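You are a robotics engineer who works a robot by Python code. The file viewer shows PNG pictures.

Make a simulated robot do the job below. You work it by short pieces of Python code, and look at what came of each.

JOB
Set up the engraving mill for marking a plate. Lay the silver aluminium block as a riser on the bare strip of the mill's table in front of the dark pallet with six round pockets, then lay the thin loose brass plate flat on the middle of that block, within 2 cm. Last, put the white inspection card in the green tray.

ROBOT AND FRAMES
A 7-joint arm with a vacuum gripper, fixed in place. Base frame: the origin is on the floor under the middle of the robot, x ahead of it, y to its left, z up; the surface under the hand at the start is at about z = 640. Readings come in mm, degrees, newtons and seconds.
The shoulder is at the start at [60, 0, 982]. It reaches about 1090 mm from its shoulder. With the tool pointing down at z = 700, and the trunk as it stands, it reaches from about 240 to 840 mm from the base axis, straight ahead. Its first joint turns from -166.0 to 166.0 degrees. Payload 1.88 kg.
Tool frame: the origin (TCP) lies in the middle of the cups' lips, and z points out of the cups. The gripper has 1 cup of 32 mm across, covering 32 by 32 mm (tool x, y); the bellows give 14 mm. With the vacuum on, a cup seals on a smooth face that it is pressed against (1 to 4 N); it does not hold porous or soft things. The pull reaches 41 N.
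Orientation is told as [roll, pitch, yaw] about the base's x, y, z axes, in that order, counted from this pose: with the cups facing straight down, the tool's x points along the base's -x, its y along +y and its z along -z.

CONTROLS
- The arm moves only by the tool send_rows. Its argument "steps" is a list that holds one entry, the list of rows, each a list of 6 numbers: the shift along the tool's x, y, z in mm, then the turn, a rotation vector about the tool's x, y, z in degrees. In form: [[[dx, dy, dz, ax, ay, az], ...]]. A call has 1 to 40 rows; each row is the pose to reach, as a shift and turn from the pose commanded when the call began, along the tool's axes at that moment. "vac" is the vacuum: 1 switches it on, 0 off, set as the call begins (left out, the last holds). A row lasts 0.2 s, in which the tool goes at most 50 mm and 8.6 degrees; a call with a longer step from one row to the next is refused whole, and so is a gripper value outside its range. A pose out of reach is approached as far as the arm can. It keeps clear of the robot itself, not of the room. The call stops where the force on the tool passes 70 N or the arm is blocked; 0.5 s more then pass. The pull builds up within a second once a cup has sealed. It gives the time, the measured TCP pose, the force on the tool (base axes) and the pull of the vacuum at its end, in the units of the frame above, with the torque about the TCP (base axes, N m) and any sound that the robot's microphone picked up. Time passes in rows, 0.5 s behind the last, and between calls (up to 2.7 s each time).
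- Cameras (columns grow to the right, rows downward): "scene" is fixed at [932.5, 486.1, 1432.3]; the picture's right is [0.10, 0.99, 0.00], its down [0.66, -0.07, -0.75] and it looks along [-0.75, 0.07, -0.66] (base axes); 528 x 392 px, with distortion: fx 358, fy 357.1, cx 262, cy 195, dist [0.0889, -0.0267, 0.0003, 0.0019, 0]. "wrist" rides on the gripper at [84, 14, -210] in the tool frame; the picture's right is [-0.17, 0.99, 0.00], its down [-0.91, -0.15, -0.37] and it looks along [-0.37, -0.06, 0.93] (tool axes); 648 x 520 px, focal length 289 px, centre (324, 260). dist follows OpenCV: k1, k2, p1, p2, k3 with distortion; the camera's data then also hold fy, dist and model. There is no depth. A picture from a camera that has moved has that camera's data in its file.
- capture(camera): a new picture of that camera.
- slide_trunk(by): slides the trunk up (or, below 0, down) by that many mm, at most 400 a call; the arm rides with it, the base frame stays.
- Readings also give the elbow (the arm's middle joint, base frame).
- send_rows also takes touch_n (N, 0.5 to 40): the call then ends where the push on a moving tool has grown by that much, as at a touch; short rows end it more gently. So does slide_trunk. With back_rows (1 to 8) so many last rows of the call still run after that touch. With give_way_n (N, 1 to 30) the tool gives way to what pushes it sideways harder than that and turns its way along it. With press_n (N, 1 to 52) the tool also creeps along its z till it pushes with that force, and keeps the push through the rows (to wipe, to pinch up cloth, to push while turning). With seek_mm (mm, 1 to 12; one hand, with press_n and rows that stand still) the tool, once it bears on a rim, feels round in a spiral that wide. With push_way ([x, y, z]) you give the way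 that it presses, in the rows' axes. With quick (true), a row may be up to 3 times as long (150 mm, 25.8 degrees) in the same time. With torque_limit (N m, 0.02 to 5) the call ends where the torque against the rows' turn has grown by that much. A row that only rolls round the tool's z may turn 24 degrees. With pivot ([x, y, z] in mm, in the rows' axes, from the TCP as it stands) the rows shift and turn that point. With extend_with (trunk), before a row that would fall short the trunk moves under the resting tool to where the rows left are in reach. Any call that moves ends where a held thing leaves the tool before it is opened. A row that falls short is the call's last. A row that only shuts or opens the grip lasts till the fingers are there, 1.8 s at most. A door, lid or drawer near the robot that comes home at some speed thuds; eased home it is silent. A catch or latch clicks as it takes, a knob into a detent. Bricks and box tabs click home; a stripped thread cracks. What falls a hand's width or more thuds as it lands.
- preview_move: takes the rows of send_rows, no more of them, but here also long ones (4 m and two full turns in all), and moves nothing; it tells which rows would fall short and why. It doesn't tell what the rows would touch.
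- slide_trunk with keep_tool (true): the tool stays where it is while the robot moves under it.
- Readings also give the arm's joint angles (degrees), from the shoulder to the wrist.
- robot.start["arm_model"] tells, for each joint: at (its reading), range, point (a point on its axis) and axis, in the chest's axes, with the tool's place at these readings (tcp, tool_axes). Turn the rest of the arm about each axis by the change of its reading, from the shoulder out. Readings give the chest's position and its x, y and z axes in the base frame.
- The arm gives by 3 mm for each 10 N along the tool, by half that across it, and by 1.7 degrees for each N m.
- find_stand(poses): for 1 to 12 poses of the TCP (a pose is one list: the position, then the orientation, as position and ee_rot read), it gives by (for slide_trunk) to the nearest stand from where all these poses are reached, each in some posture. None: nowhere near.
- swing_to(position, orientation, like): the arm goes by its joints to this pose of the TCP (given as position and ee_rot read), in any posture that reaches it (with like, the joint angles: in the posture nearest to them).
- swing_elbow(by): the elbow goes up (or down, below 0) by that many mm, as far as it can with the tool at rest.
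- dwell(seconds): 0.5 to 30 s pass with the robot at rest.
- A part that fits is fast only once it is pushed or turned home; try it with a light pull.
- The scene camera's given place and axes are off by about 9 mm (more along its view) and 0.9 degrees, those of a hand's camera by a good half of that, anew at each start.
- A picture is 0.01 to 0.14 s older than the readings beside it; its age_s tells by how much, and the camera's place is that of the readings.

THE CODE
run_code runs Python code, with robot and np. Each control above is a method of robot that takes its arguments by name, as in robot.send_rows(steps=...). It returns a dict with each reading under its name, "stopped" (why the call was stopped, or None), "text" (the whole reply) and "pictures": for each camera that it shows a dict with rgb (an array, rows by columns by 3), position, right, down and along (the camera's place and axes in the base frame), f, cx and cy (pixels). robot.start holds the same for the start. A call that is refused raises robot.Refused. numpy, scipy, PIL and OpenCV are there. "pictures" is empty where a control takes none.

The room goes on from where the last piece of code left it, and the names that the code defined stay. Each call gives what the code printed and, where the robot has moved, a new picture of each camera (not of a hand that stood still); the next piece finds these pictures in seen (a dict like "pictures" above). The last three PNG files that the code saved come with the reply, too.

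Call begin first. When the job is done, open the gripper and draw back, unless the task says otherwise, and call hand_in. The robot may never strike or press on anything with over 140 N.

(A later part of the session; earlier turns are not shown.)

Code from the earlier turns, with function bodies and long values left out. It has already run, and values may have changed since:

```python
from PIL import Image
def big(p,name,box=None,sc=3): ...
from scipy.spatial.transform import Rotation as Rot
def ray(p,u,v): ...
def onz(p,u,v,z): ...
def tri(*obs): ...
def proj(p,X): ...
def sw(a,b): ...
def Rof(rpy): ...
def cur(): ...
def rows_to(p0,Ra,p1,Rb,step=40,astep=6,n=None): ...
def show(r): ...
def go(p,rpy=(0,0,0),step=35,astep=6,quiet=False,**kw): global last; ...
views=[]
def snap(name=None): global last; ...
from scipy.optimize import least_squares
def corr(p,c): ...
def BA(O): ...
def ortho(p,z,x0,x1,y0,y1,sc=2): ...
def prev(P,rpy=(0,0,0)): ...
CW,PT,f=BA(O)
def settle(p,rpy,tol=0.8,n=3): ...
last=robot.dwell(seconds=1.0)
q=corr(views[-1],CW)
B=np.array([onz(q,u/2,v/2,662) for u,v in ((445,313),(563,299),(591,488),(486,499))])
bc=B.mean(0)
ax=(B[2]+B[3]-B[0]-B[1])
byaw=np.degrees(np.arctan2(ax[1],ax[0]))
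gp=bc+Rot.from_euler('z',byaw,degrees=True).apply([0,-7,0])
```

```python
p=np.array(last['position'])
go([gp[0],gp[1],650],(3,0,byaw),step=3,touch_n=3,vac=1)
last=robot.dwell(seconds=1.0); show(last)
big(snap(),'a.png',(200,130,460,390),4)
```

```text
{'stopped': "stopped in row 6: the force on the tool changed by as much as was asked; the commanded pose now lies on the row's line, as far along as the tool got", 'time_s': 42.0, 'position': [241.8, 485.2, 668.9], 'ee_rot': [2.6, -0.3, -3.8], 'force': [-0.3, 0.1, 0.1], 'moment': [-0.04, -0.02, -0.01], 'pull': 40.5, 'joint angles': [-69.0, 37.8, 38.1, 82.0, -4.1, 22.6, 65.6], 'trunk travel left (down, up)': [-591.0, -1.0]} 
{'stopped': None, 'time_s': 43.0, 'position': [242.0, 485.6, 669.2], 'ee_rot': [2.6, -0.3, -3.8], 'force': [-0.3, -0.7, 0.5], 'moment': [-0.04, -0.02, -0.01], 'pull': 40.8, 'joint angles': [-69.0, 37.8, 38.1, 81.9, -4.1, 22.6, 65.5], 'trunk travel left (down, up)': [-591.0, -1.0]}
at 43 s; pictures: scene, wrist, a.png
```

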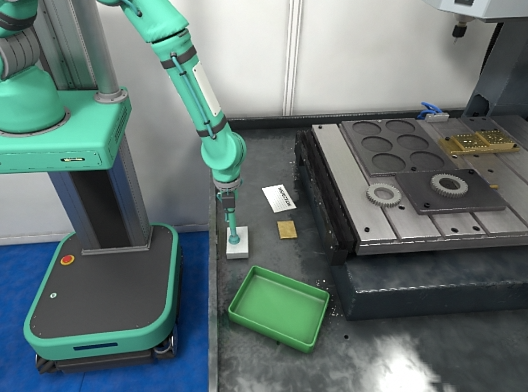

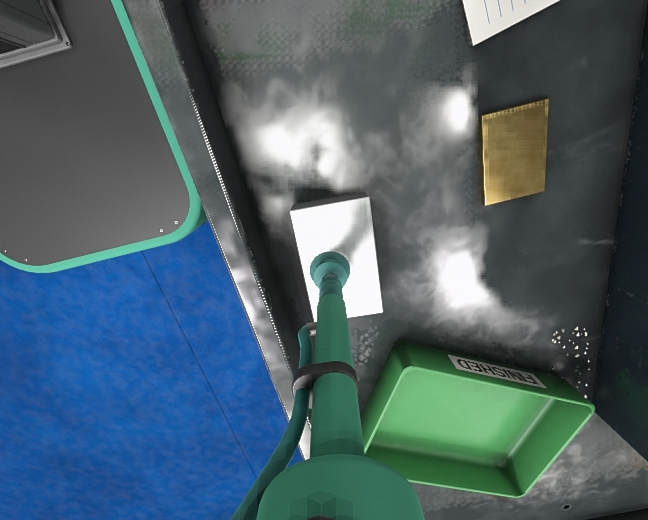

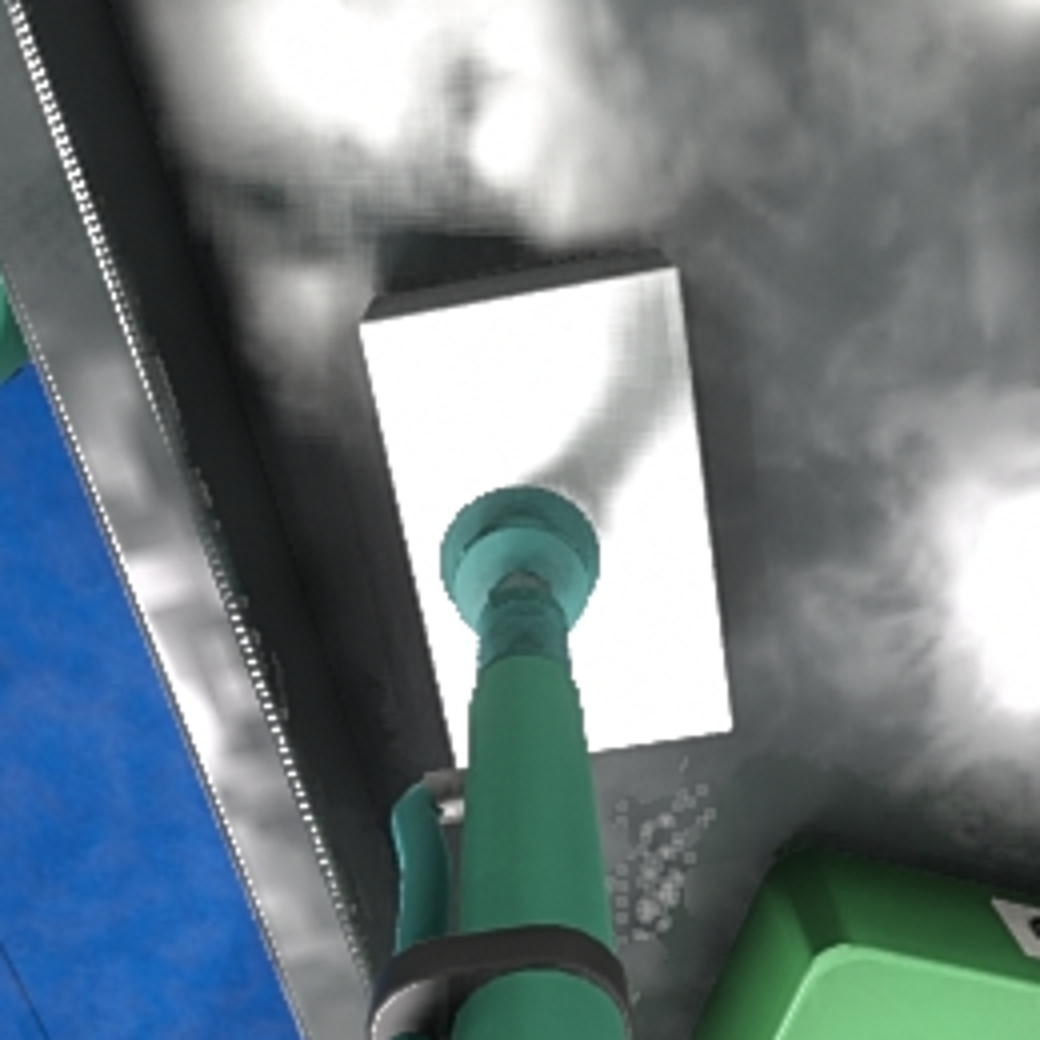

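```python
zgrip=last['position'][2]
go([242,486,700],(3,0,byaw),step=5)
go([235,500,760],(3,0,byaw),step=12)
last=robot.dwell(seconds=1.0); show(last)
big(snap(),'a.png',(200,130,460,390),4)
big(robot.capture(camera='scene')['pictures']['scene'],'b.png',(190,120,380,340),5)
```

```text
{'stopped': None, 'time_s': 45.4, 'position': [243.2, 486.5, 700.7], 'ee_rot': [3.1, 0.1, -3.3], 'force': [-0.3, -0.7, -3.9], 'moment': [0.0, -0.02, 0.0], 'pull': 41.0, 'joint angles': [-68.6, 33.8, 37.4, 84.5, -3.2, 24.7, 62.8], 'trunk travel left (down, up)': [-591.0, -1.0]} 
{'stopped': None, 'time_s': 47.1, 'position': [235.1, 498.8, 760.9], 'ee_rot': [3.1, 0.0, -3.8], 'force': [0.3, -0.8, -3.8], 'moment': [-0.05, 0.0, 0.02], 'pull': 41.1, 'joint angles': [-70.2, 28.0, 34.8, 87.2, -6.0, 31.3, 64.2], 'trunk travel left (down, up)': [-591.0, -1.0]} 
{'stopped': None, 'time_s': 48.1, 'position': [235.6, 498.9, 761.0], 'ee_rot': [3.1, 0.0, -3.8], 'force': [-0.9, 0.4, -3.5], 'moment': [-0.05, -0.02, 0.02], 'pull': 40.9, 'joint angles': [-70.1, 28.0, 34.8, 87.2, -6.0, 31.3, 64.1], 'trunk travel left (down, up)': [-591.0, -1.0]}
at 48 s; pictures: scene, wrist, a.png, b.png
```

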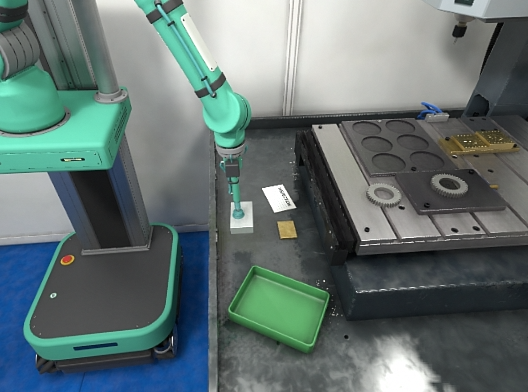

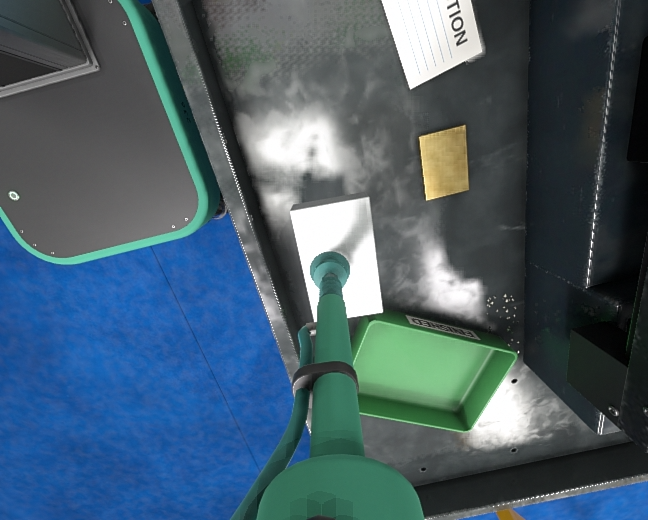

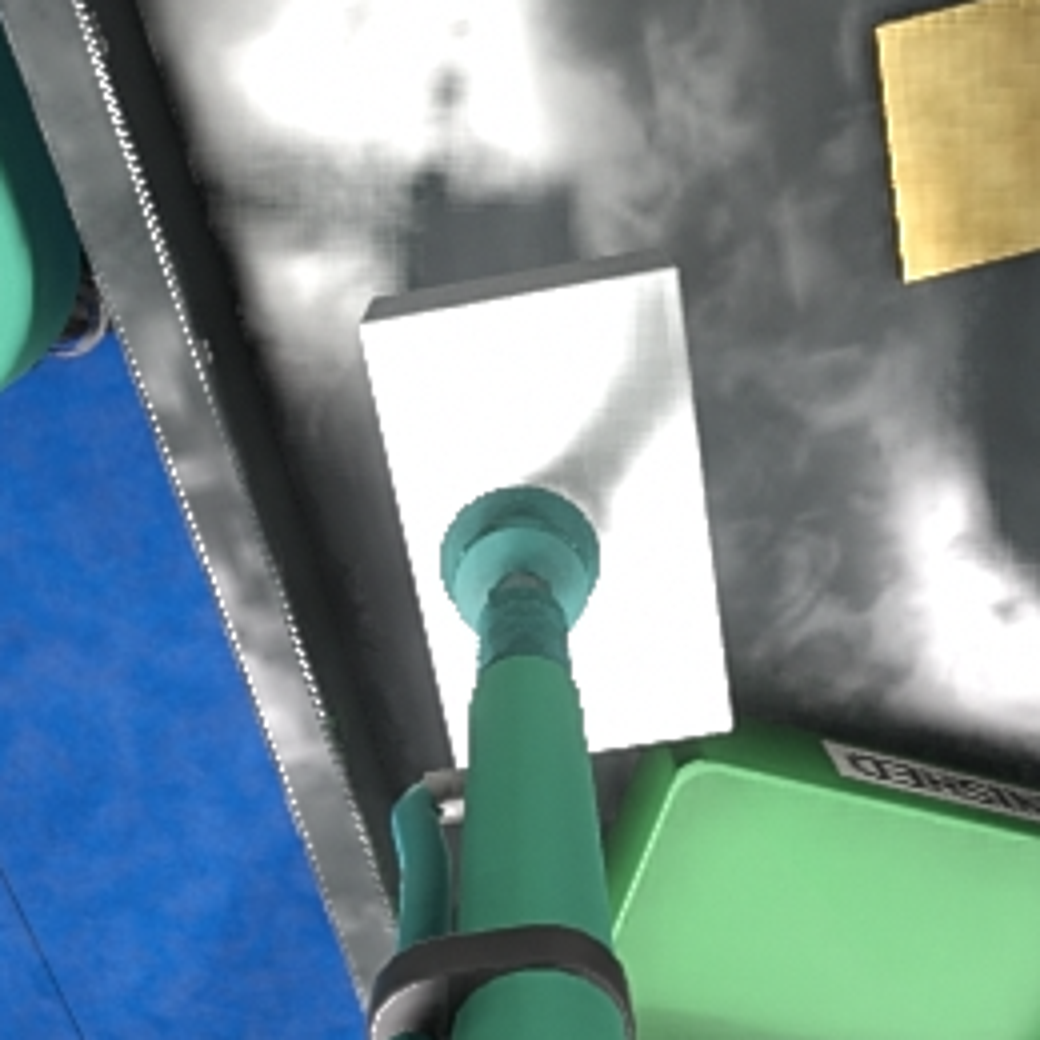

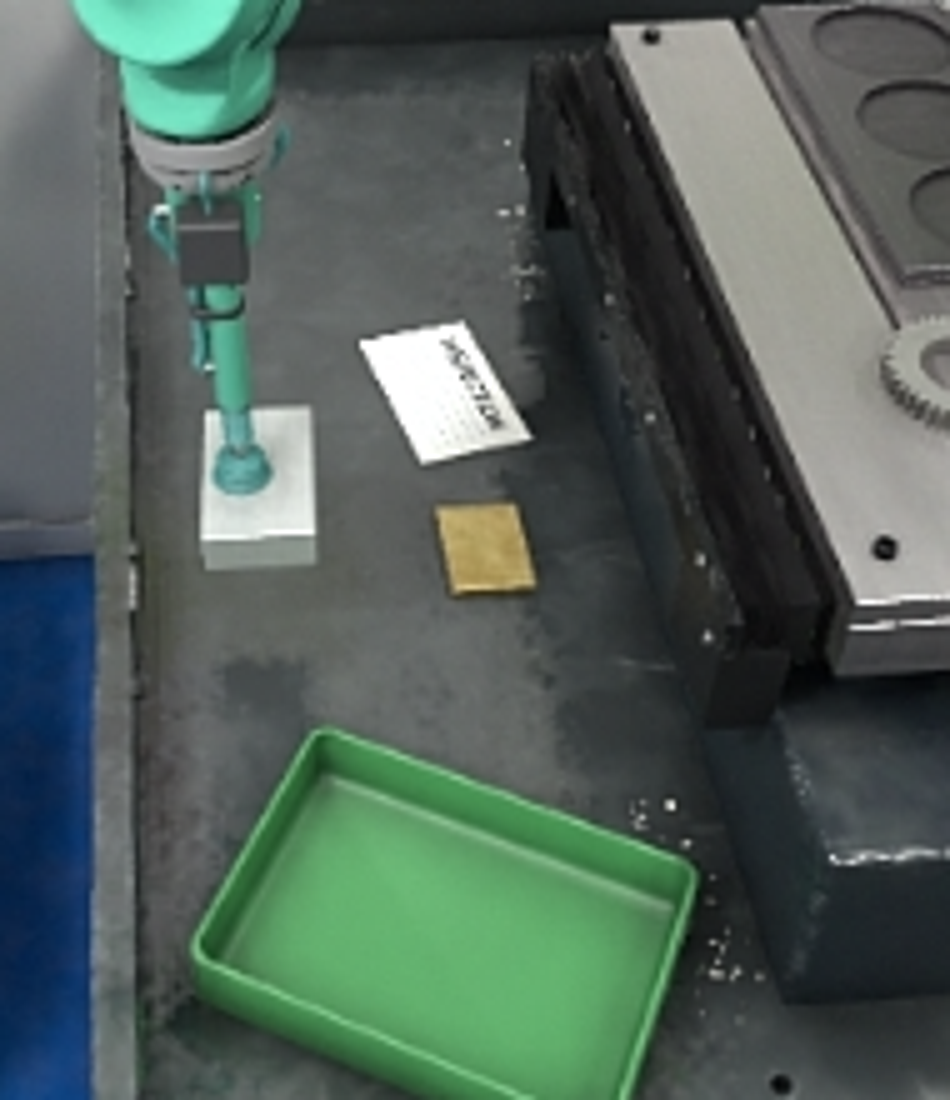

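```python
def pnp(q,uv,L,W,c0):
    M=np.array([[-L/2,-W/2,0],[-L/2,W/2,0],[L/2,W/2,0],[L/2,-W/2,0]])[:len(uv)]
    def res(x): return (proj(q,Rot.from_euler('xyz',x[3:],degrees=True).apply(M)+x[:3])-uv).ravel()
    f=least_squares(res,np.r_[c0,0,0,0]); return f.x,np.abs(f.fun).max()
q=corr(views[-1],CW)
x,e=pnp(q,np.array([(360,324),(678,267),(733,729),(457,768)])/4+[200,130],100,60,q['tcp']); print(x,e,x[:3]-q['tcp'])
go([150,560,930],(3,0,0),step=22)
go([75,680,930],(3,0,0),step=20)
last=robot.dwell(seconds=0.7); show(last)
for P in ([75,790,900],[75,792,875],[75,796,875]): print(P,prev(P,(3,0,0)))
snap('a.png');
```

```text
[235.1 508.2 761.4   3.8   0.5  -3.3] 0.3539884615993856 [-0.5  9.3  0.4]
{'stopped': None, 'time_s': 50.5, 'position': [150.6, 557.7, 928.3], 'ee_rot': [3.1, -0.1, -0.1], 'force': [0.0, -0.1, -3.4], 'moment': [-0.07, 0.02, 0.03], 'pull': 40.5, 'joint angles': [-80.6, 19.1, 24.7, 86.1, -14.1, 54.7, 65.8], 'trunk travel left (down, up)': [-591.0, -1.0]} 
{'stopped': None, 'time_s': 52.5, 'position': [73.0, 682.9, 931.1], 'ee_rot': [3.3, 0.1, 0.4], 'force': [-0.2, -0.2, -4.4], 'moment': [-0.03, -0.02, -0.02], 'pull': 40.8, 'joint angles': [-88.7, 38.7, 16.2, 63.5, -18.5, 68.5, 69.3], 'trunk travel left (down, up)': [-591.0, -1.0]} 
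{'stopped': None, 'time_s': 53.2, 'position': [73.4, 682.4, 931.0], 'ee_rot': [3.3, 0.1, 0.4], 'force': [0.5, -0.4, -3.3], 'moment': [-0.04, 0.01, -0.01], 'pull': 40.6, 'joint angles': [-88.7, 38.6, 16.3, 63.6, -18.5, 68.4, 69.3], 'trunk travel left (down, up)': [-591.0, -1.0]} 
[75, 790, 900] every row is in reach
[75, 792, 875] every row is in reach
[75, 796, 875] every row is in reach
at 53 s; pictures: scene, wrist, a.png
```

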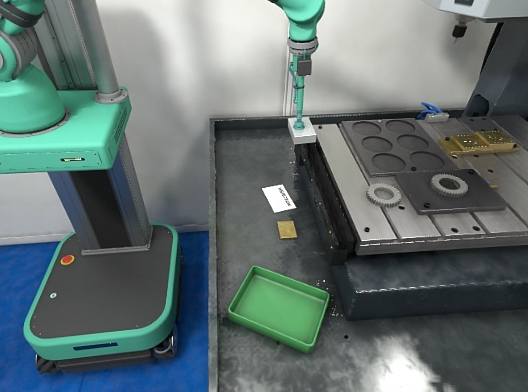

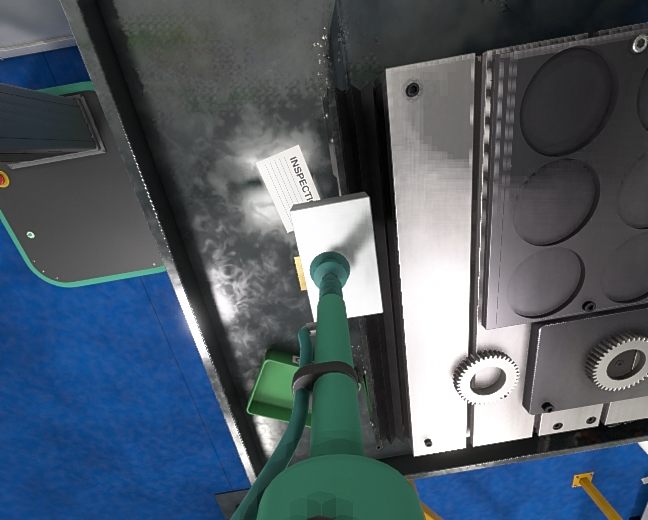

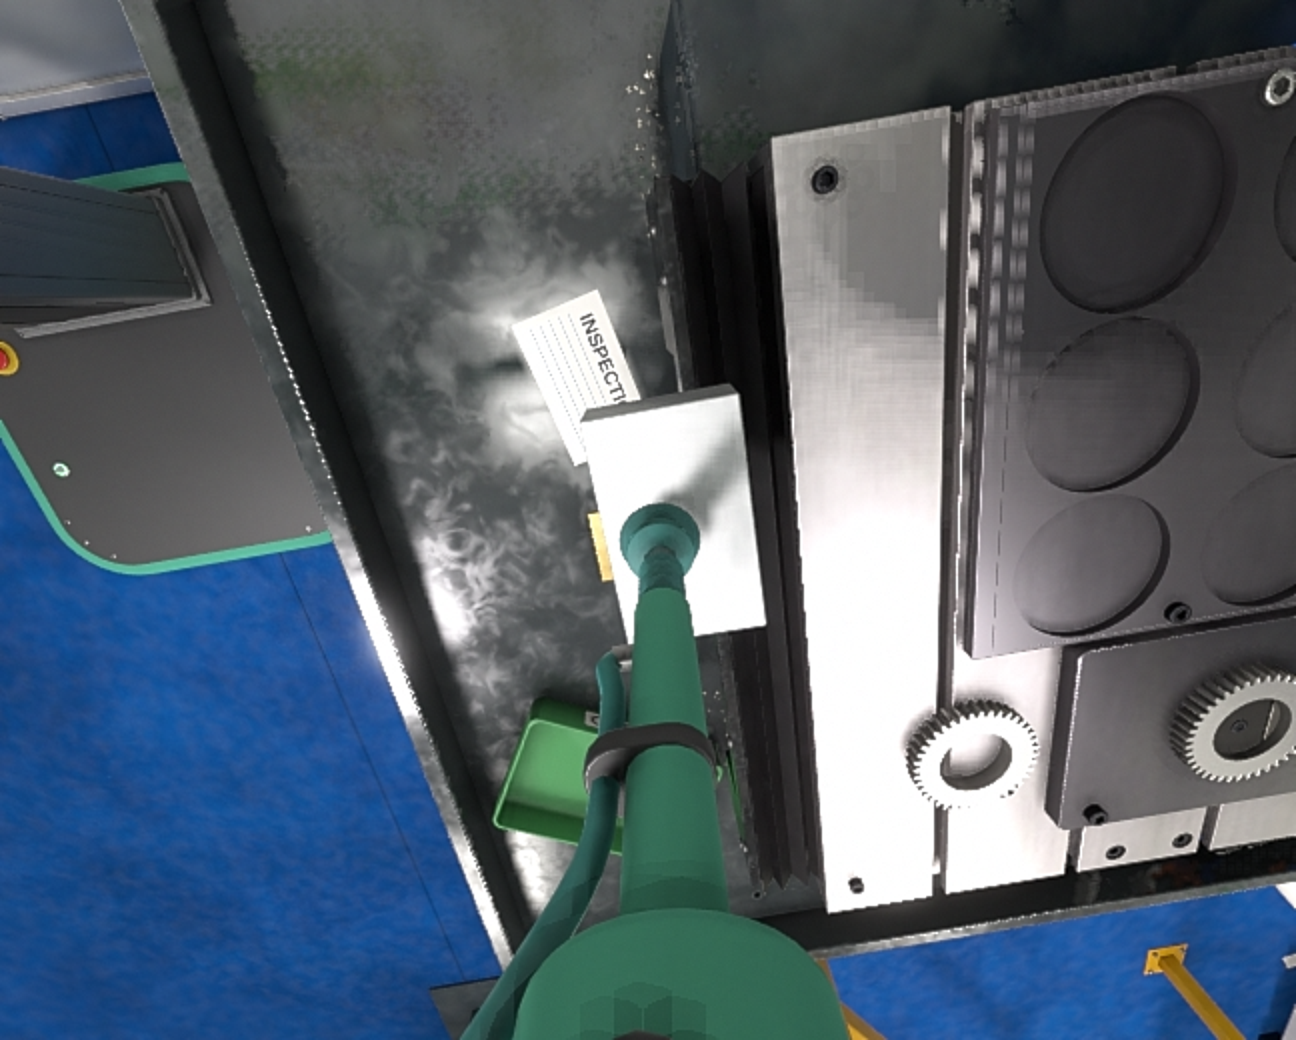

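```python
go([75,760,915],(2.5,0,0),step=12)
go([75,789,902],(2.5,0,0),step=5)
last=robot.dwell(seconds=1.0); show(last)
q=corr(snap('a.png'),CW)
Image.fromarray(np.hstack([ortho(q,850,-100,280,700,920,2.5),ortho(q,last['position'][2],-100,280,700,920,2.5)])).save('b.png')
big(robot.capture(camera='scene')['pictures']['scene'],'c.png',(270,40,450,230),5)
```

```text
{'stopped': None, 'time_s': 55.0, 'position': [75.5, 761.0, 913.0], 'ee_rot': [2.6, 0.0, -0.1], 'force': [0.4, -0.9, -4.0], 'moment': [-0.04, -0.03, 0.03], 'pull': 40.5, 'joint angles': [-88.7, 59.7, 5.8, 41.4, -24.0, 83.5, 64.7], 'trunk travel left (down, up)': [-591.0, -1.0]} 
{'stopped': None, 'time_s': 56.9, 'position': [75.5, 789.4, 904.0], 'ee_rot': [1.9, 0.1, -0.2], 'force': [0.5, -0.6, -3.7], 'moment': [0.01, -0.01, 0.03], 'pull': 40.9, 'joint angles': [-88.8, 75.2, -3.4, 26.0, -29.1, 96.1, 59.8], 'trunk travel left (down, up)': [-591.0, -1.0]} 
{'stopped': None, 'time_s': 57.9, 'position': [75.4, 789.3, 904.0], 'ee_rot': [1.9, 0.1, -0.1], 'force': [0.4, -0.2, -3.6], 'moment': [-0.06, -0.03, -0.01], 'pull': 40.6, 'joint angles': [-88.8, 75.2, -3.4, 26.0, -29.0, 96.0, 59.8], 'trunk travel left (down, up)': [-591.0, -1.0]}
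at 58 s; pictures: scene, wrist, a.png, b.png, c.png
```

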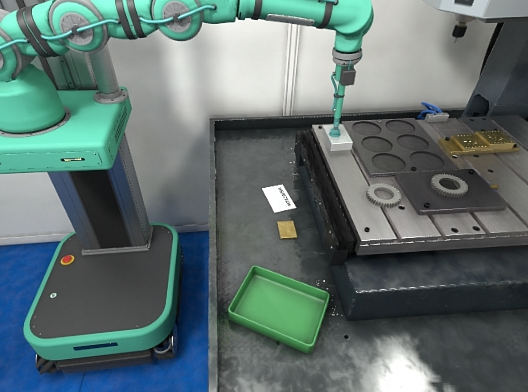

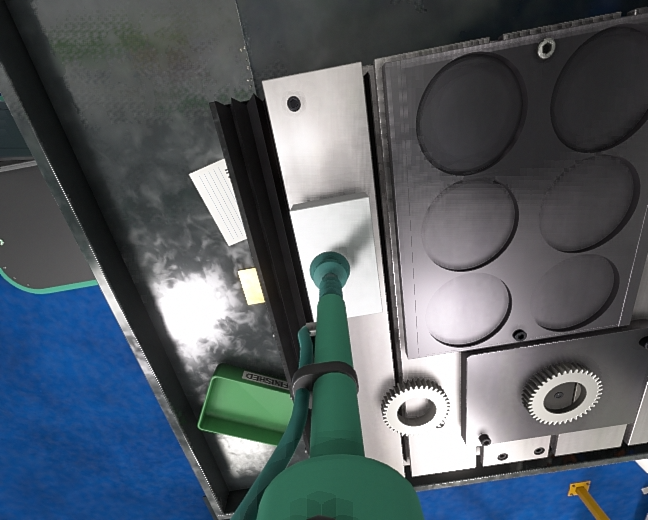

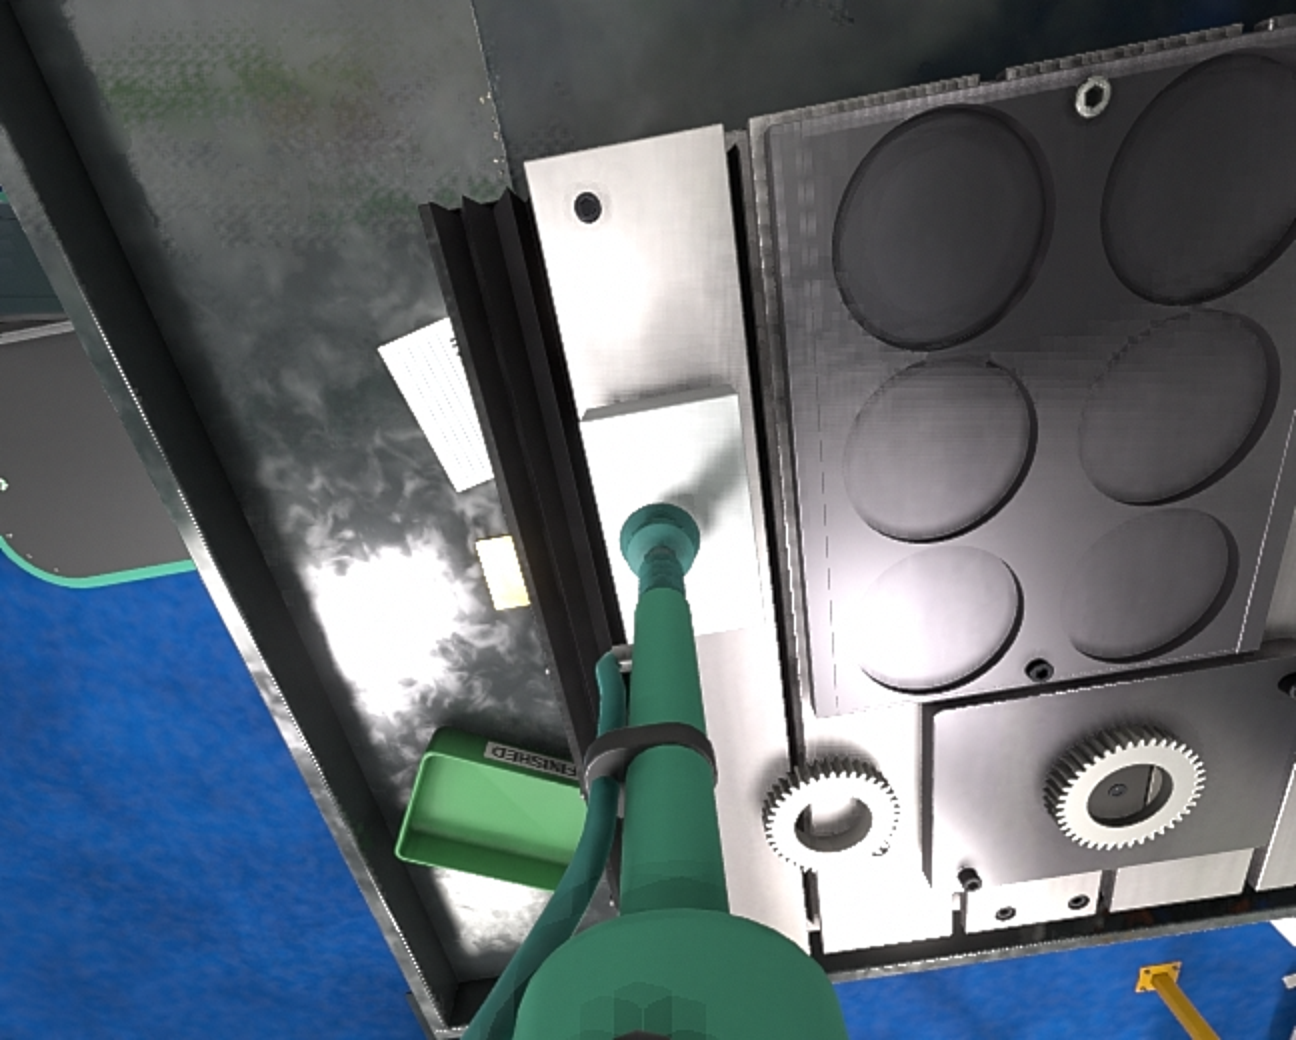

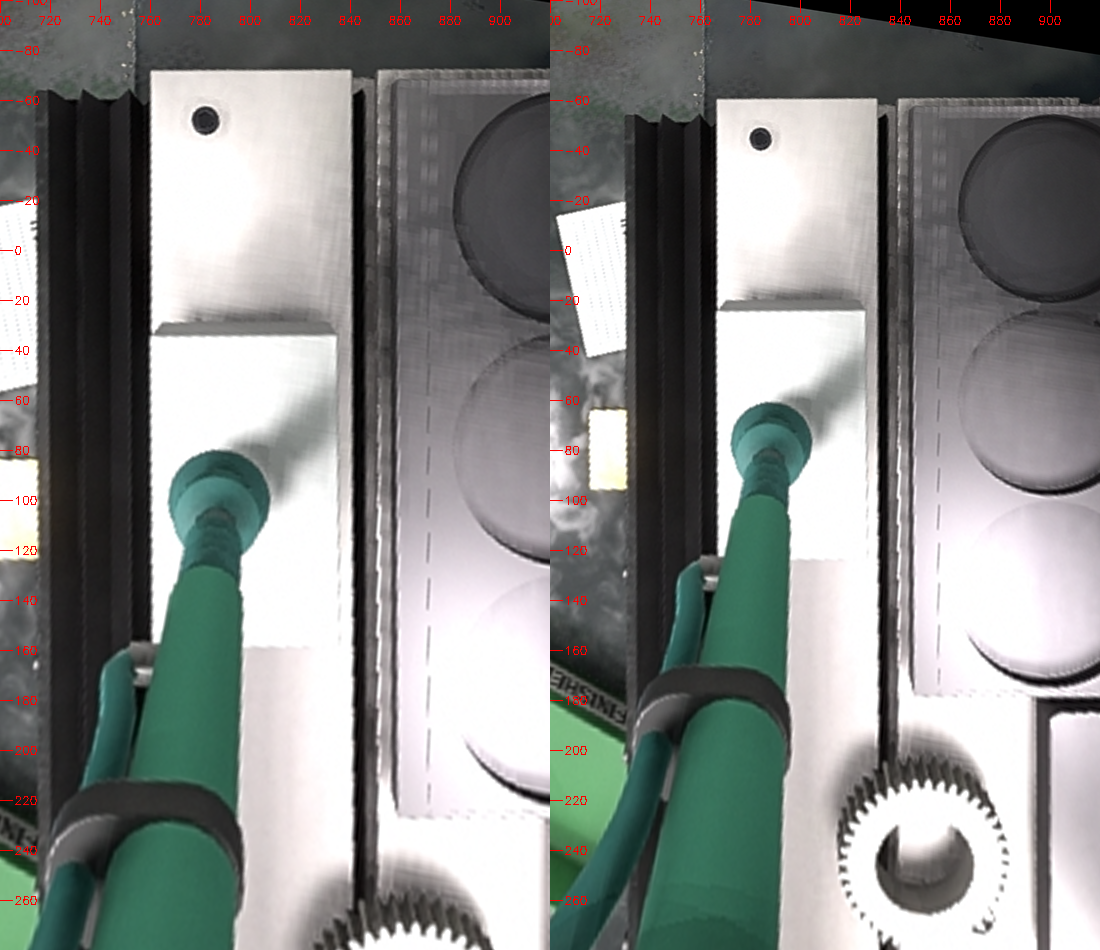

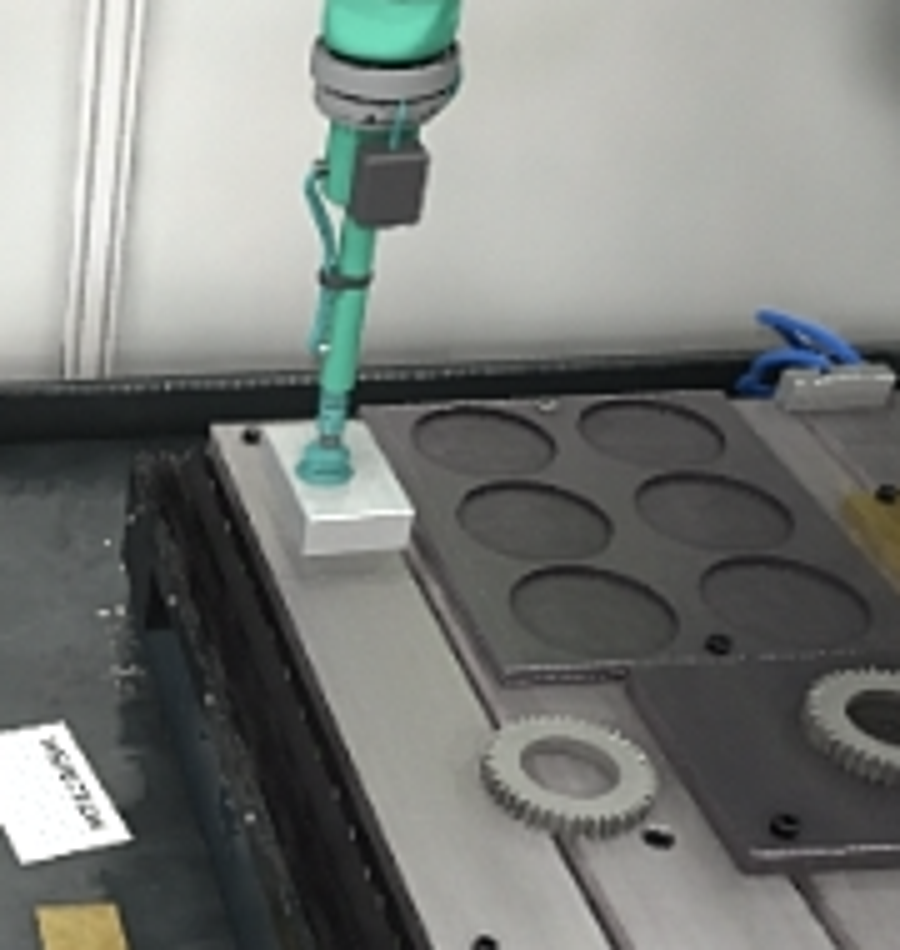

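```python
go([75.5,792,888],(2.3,0,0),step=3,touch_n=3)
go([75.5,792,865],(2.3,0,0),step=1.5,touch_n=3.5)
last=robot.dwell(seconds=1.0); show(last)
big(robot.capture(camera='scene')['pictures']['scene'],'c.png',(290,90,410,190),8)
```

```text
{'stopped': None, 'time_s': 60.0, 'position': [74.7, 791.1, 887.5], 'ee_rot': [2.4, -0.1, 0.0], 'force': [-0.1, 1.2, -3.8], 'moment': [-0.05, 0.0, 0.02], 'pull': 40.6, 'joint angles': [-88.9, 75.8, -2.6, 25.9, -28.2, 93.8, 60.8], 'trunk travel left (down, up)': [-591.0, -1.0]} 
{'stopped': "stopped in row 12: the force on the tool changed by as much as was asked; the commanded pose now lies on the row's line, as far along as the tool got", 'time_s': 62.9, 'position': [74.5, 789.6, 877.2], 'ee_rot': [2.3, 0.0, -0.2], 'force': [-0.1, -0.1, -3.6], 'moment': [-0.01, -0.01, 0.02], 'pull': 40.3, 'joint angles': [-88.9, 75.6, -1.6, 26.5, -27.5, 92.1, 61.5], 'trunk travel left (down, up)': [-591.0, -1.0]} 
{'stopped': None, 'time_s': 63.9, 'position': [76.1, 789.2, 877.5], 'ee_rot': [2.4, -0.1, 0.0], 'force': [-0.2, 0.3, -4.7], 'moment': [-0.03, -0.01, 0.04], 'pull': 40.6, 'joint angles': [-88.9, 75.6, -1.7, 26.5, -27.5, 92.2, 61.5], 'trunk travel left (down, up)': [-591.0, -1.0]}
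at 64 s; pictures: scene, wrist, c.png
```

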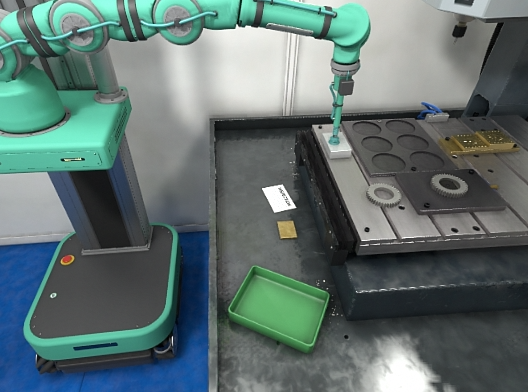

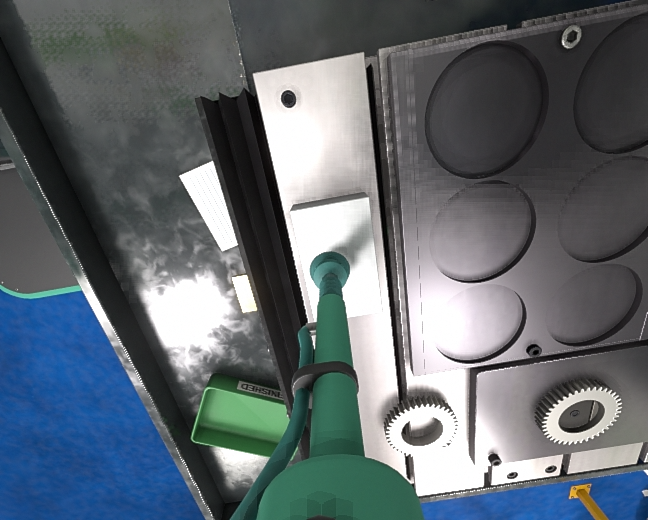

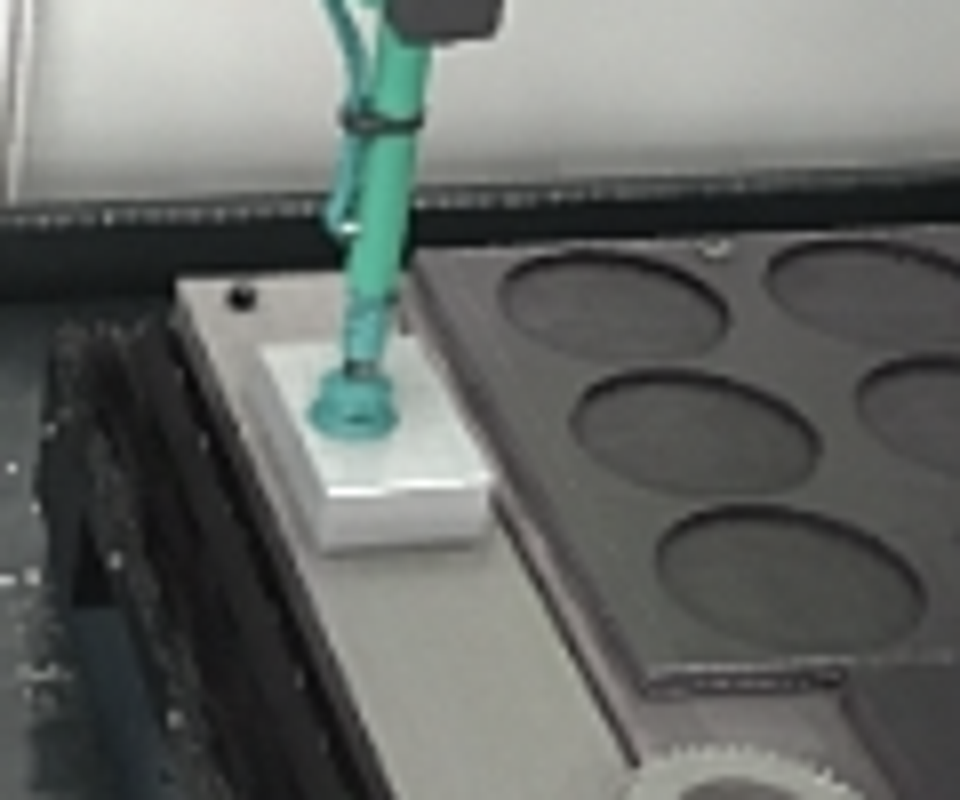

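```python
def rel(d,n=1,**kw):
    global last
    dt=Rof(last['ee_rot']).T@np.array(d,float)
    last=robot.send_rows(steps=[[[float(x) for x in np.r_[dt*(i+1)/n,0,0,0]] for i in range(n)]],**kw); return last
for i in range(8):
    rel([0,0,-1.0],2); last=robot.dwell(seconds=0.8); print(last['position'],last['ee_rot'],last['force'],last['moment'],last['pull'])
    if last['force'][2]>0.5: break
big(robot.capture(camera='scene')['pictures']['scene'],'c.png',(290,90,410,190),8)
```

```text
[76.2, 790.9, 876.2] [2.3, 0.0, -0.1] [-0.6, 0.5, -3.2] [-0.05, 0.02, -0.02] 40.8
[75.8, 790.9, 876.0] [2.3, 0.0, 0.0] [1.1, 0.8, -0.6] [-0.06, 0.02, 0.01] 40.6
[73.9, 790.2, 877.0] [2.3, 0.0, 0.0] [1.5, 0.9, 1.4] [-0.09, 0.04, 0.06] 40.6
at 68 s; pictures: scene, wrist, c.png
```

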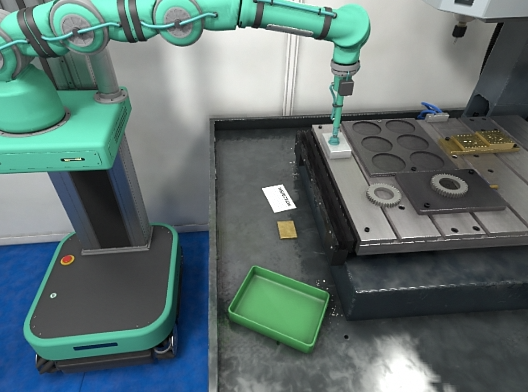

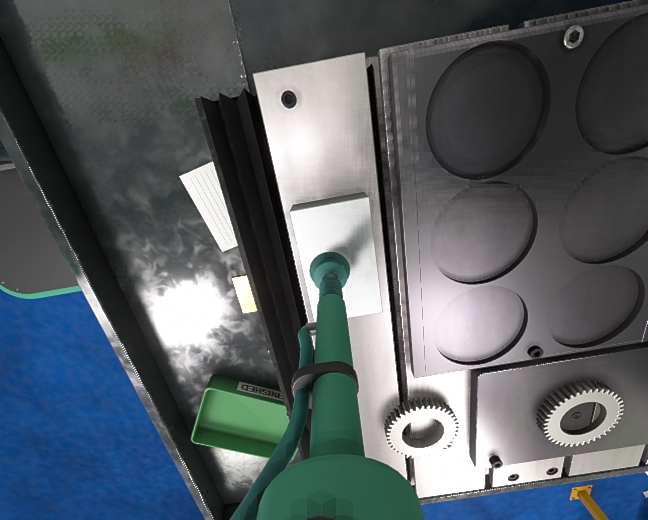

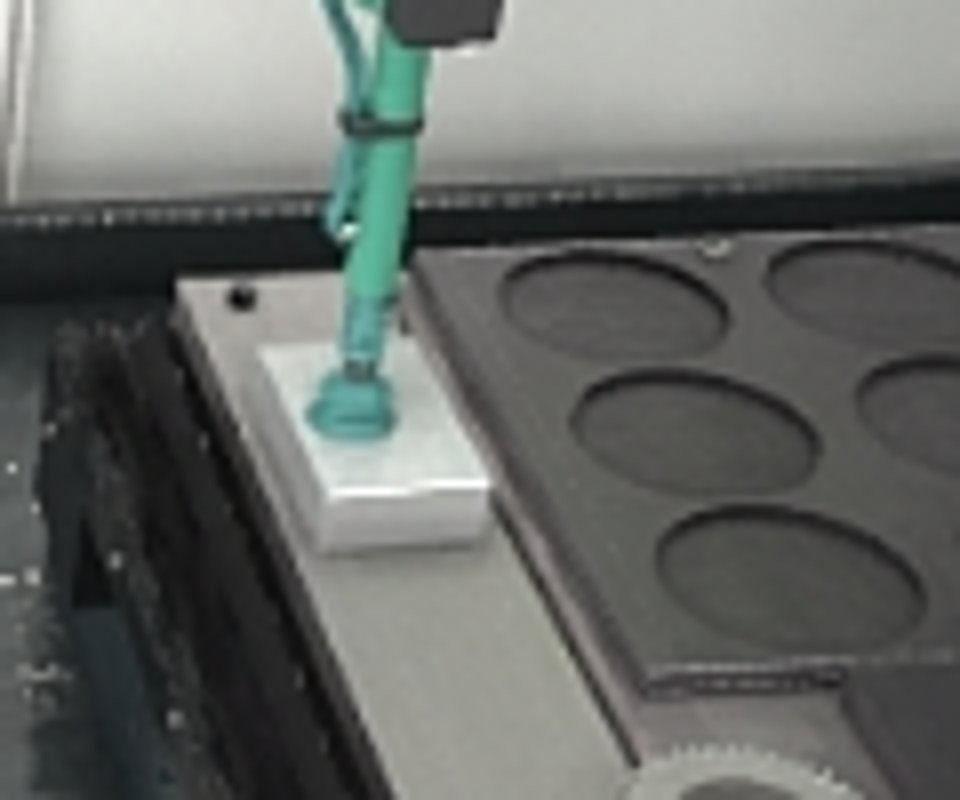

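```python
last=robot.send_rows(steps=[[[0,0,0,0,0,0]]*4],vac=0); print(last['text'])
if last['pull']<1:
    p=np.array(last['position'])
    go([p[0],p[1]-1,900],(2.5,0,0),step=4)
    go([115,750,935],(2,0,0),step=12)
    last=robot.dwell(seconds=0.8); show(last)
    q=corr(snap('a.png'),CW)
    Image.fromarray(np.hstack([ortho(q,850,-100,280,700,920,2.5),ortho(q,875,-100,280,700,920,2.5)])).save('b.png')
    big(robot.capture(camera='scene')['pictures']['scene'],'c.png',(290,90,410,190),8)
```

```text
time_s: 70.0
position: [74.9, 790.2, 875.1]
ee_rot: [2.4, -0.2, 0.0]
force: [0.1, 0.4, -0.1]
mean force: [0.18, 0.01, 0.59]
moment: [-0.04, 0.01, -0.01]
pull: 0.0
joint angles: [-88.9, 74.7, -0.8, 27.4, -27.0, 91.0, 62.0]
elbow: [64.7, 392.3, 1217.4]
joints allow a turn about the tool's z of: [110.0, -230.0]
trunk travel left (down, up): [-591.0, -1.0]
chest position: [-0.1, 1.8, 1147.6]
chest axes: [[1.0, 0.0, 0.0004], [0.0, 1.0, -0.002], [-0.0004, 0.002, 1.0]]
{'stopped': None, 'time_s': 71.8, 'position': [74.5, 790.1, 898.2], 'ee_rot': [2.4, -0.2, 0.0], 'force': [0.4, 0.2, 0.4], 'moment': [0.0, -0.02, 0.02], 'pull': 0.0, 'joint angles': [-89.0, 73.7, -1.9, 27.4, -28.1, 93.6, 60.9], 'trunk travel left (down, up)': [-591.0, -1.0]} 
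{'stopped': None, 'time_s': 73.5, 'position': [116.6, 751.0, 933.4], 'ee_rot': [2.3, 0.4, -0.1], 'force': [-0.1, -0.1, 0.5], 'moment': [-0.05, 0.0, -0.02], 'pull': 0.0, 'joint angles': [-85.4, 56.3, 6.7, 43.7, -23.7, 84.1, 60.9], 'trunk travel left (down, up)': [-591.0, -1.0]} 
{'stopped': None, 'time_s': 74.3, 'position': [116.3, 751.0, 933.1], 'ee_rot': [2.4, 0.3, 0.0], 'force': [-0.7, -0.4, -0.4], 'moment': [-0.01, -0.01, -0.04], 'pull': 0.0, 'joint angles': [-85.5, 56.3, 6.6, 43.6, -23.8, 84.2, 61.0], 'trunk travel left (down, up)': [-591.0, -1.0]}
at 74 s; pictures: scene, wrist, a.png, b.png, c.png
```

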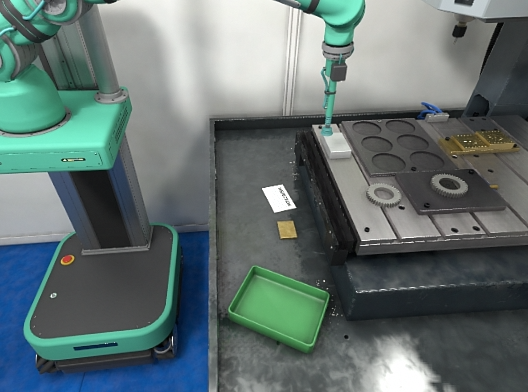

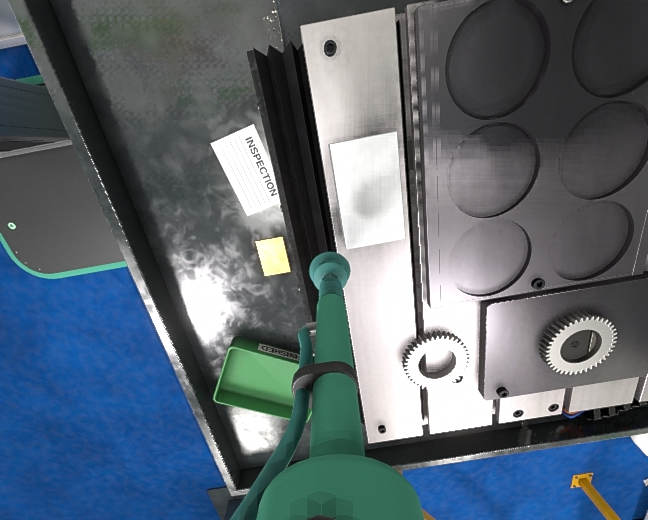

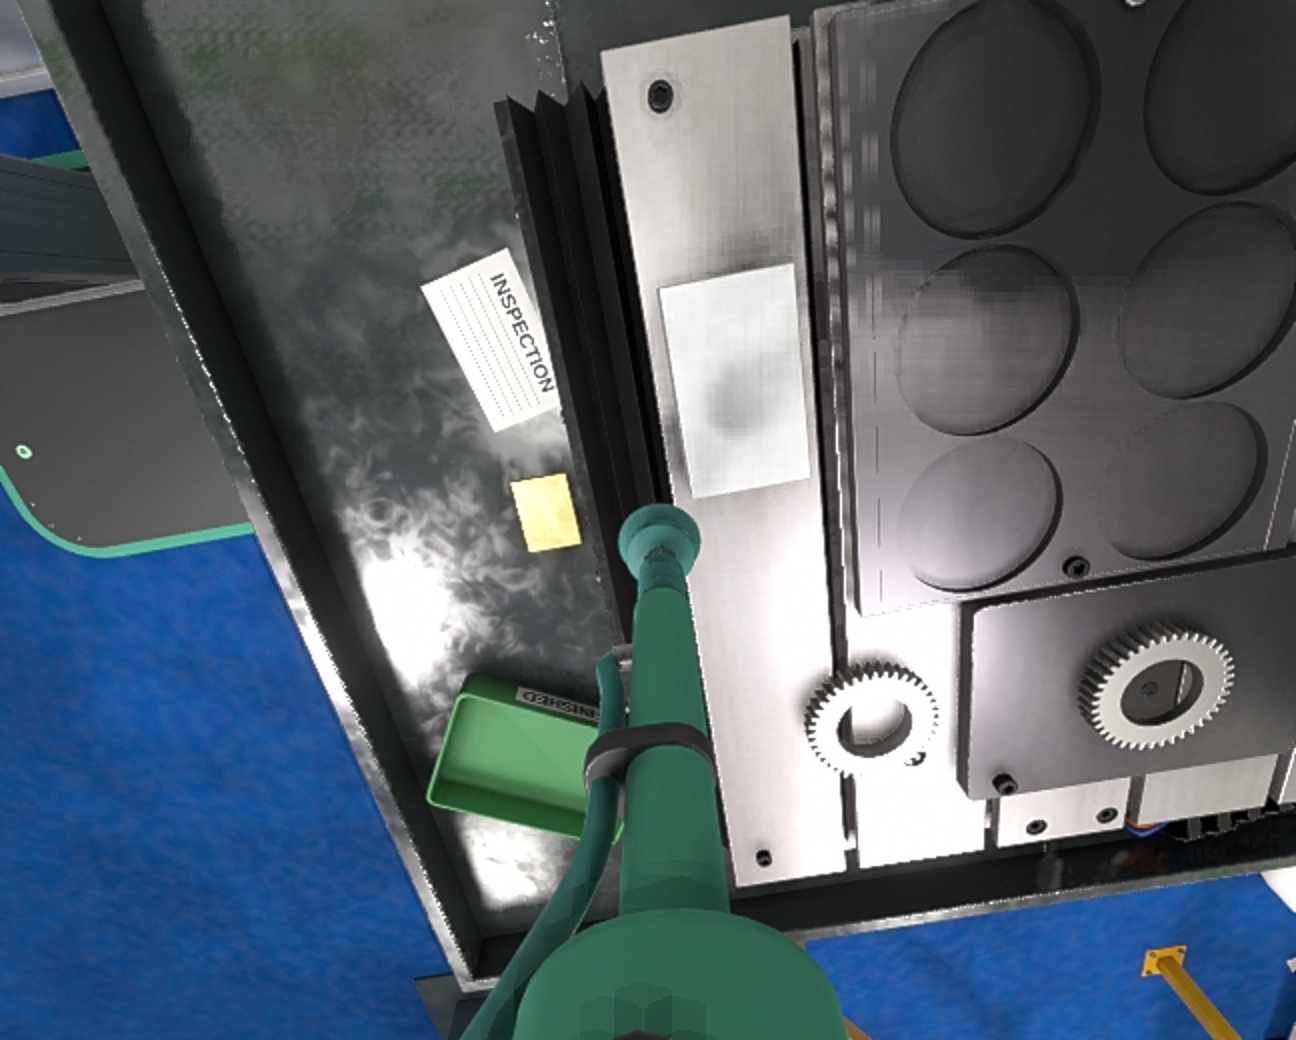

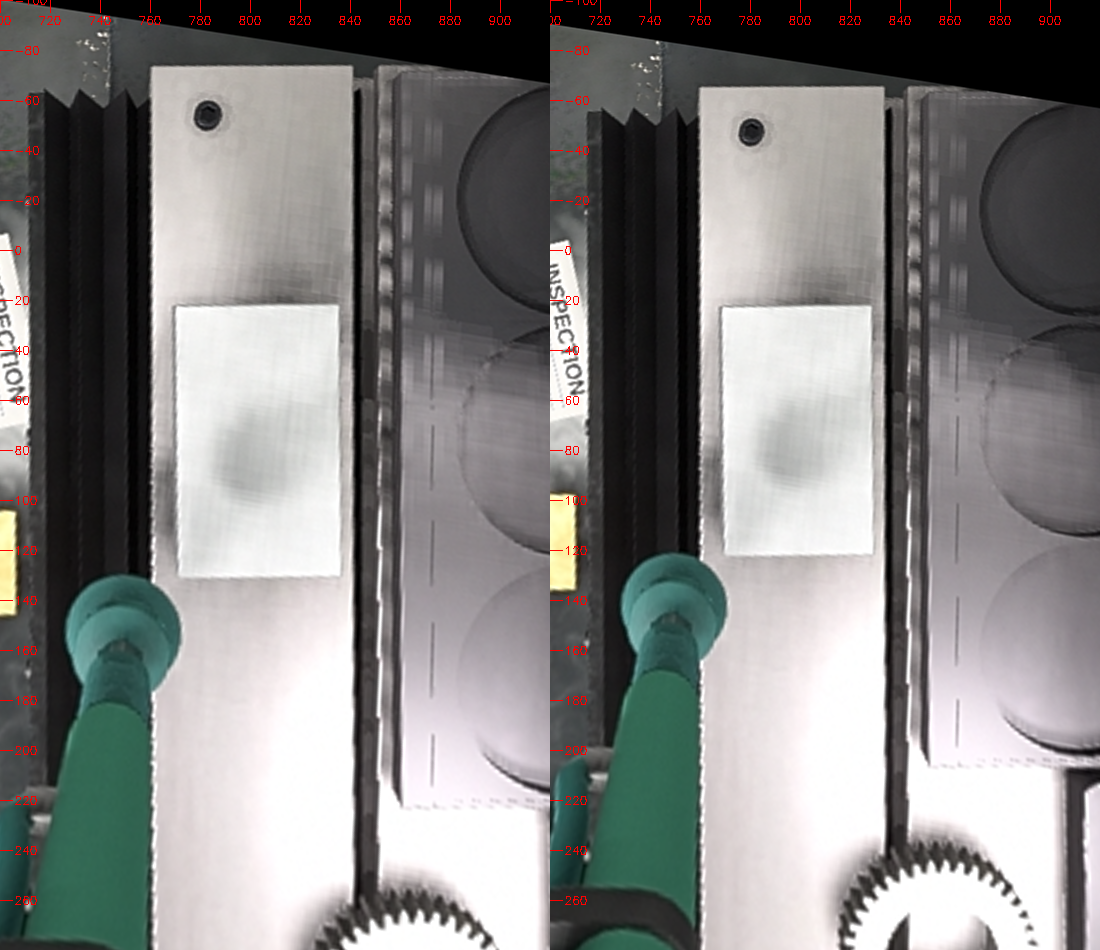

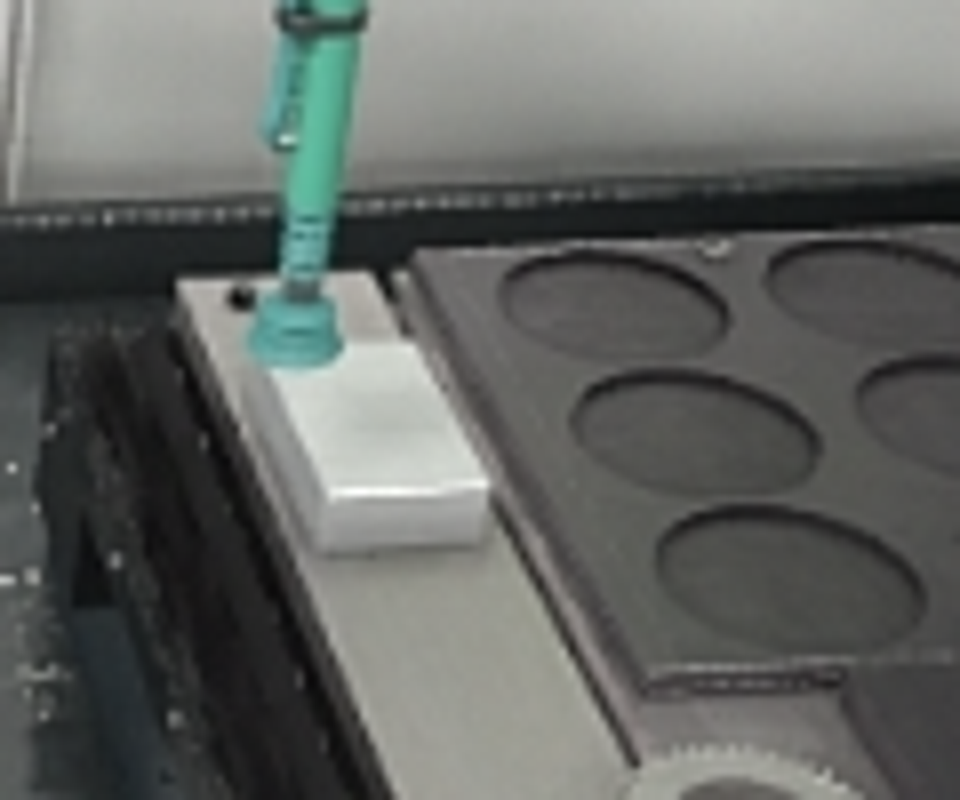

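```python
go([180,615,930],(2.5,0,0),step=30)
go([193.5,625,740],(2.5,0,0),step=25)
go([193.5,645,675],(2.5,0,0),step=10,touch_n=5)
last=robot.dwell(seconds=0.8); show(last)
q=corr(snap('a.png'),CW)
Image.fromarray(ortho(q,643,100,290,570,730,4)).save('b.png')
big(robot.capture(camera='scene')['pictures']['scene'],'c.png',(220,100,380,280),5)
```

```text
{'stopped': None, 'time_s': 76.0, 'position': [181.4, 612.2, 930.9], 'ee_rot': [2.1, 0.0, 0.1], 'force': [-0.2, 0.4, 0.0], 'moment': [0.0, 0.0, 0.0], 'pull': 0.0, 'joint angles': [-78.5, 28.6, 21.5, 73.9, -16.5, 63.1, 61.0], 'trunk travel left (down, up)': [-591.0, -1.0]} 
{'stopped': None, 'time_s': 78.7, 'position': [191.1, 627.9, 741.9], 'ee_rot': [2.4, 0.0, 0.0], 'force': [0.7, -0.9, -0.3], 'moment': [-0.06, 0.01, 0.0], 'pull': 0.1, 'joint angles': [-77.8, 45.2, 27.5, 65.6, -11.1, 45.7, 65.3], 'trunk travel left (down, up)': [-591.0, -1.0]} 
{'stopped': None, 'time_s': 81.9, 'position': [193.1, 644.9, 673.0], 'ee_rot': [2.7, 0.1, 0.0], 'force': [-0.4, 0.1, 0.0], 'moment': [-0.03, 0.02, -0.02], 'pull': 0.0, 'joint angles': [-78.0, 55.6, 26.6, 57.8, -10.3, 43.3, 66.0], 'trunk travel left (down, up)': [-591.0, -1.0]} 
{'stopped': None, 'time_s': 82.7, 'position': [193.2, 644.8, 673.3], 'ee_rot': [2.8, 0.1, 0.0], 'force': [-2.0, -0.2, 0.7], 'moment': [-0.02, 0.0, 0.01], 'pull': 0.0, 'joint angles': [-78.0, 55.5, 26.7, 57.8, -10.3, 43.3, 66.0], 'trunk travel left (down, up)': [-591.0, -1.0]}
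at 83 s; pictures: scene, wrist, a.png, b.png, c.png
```

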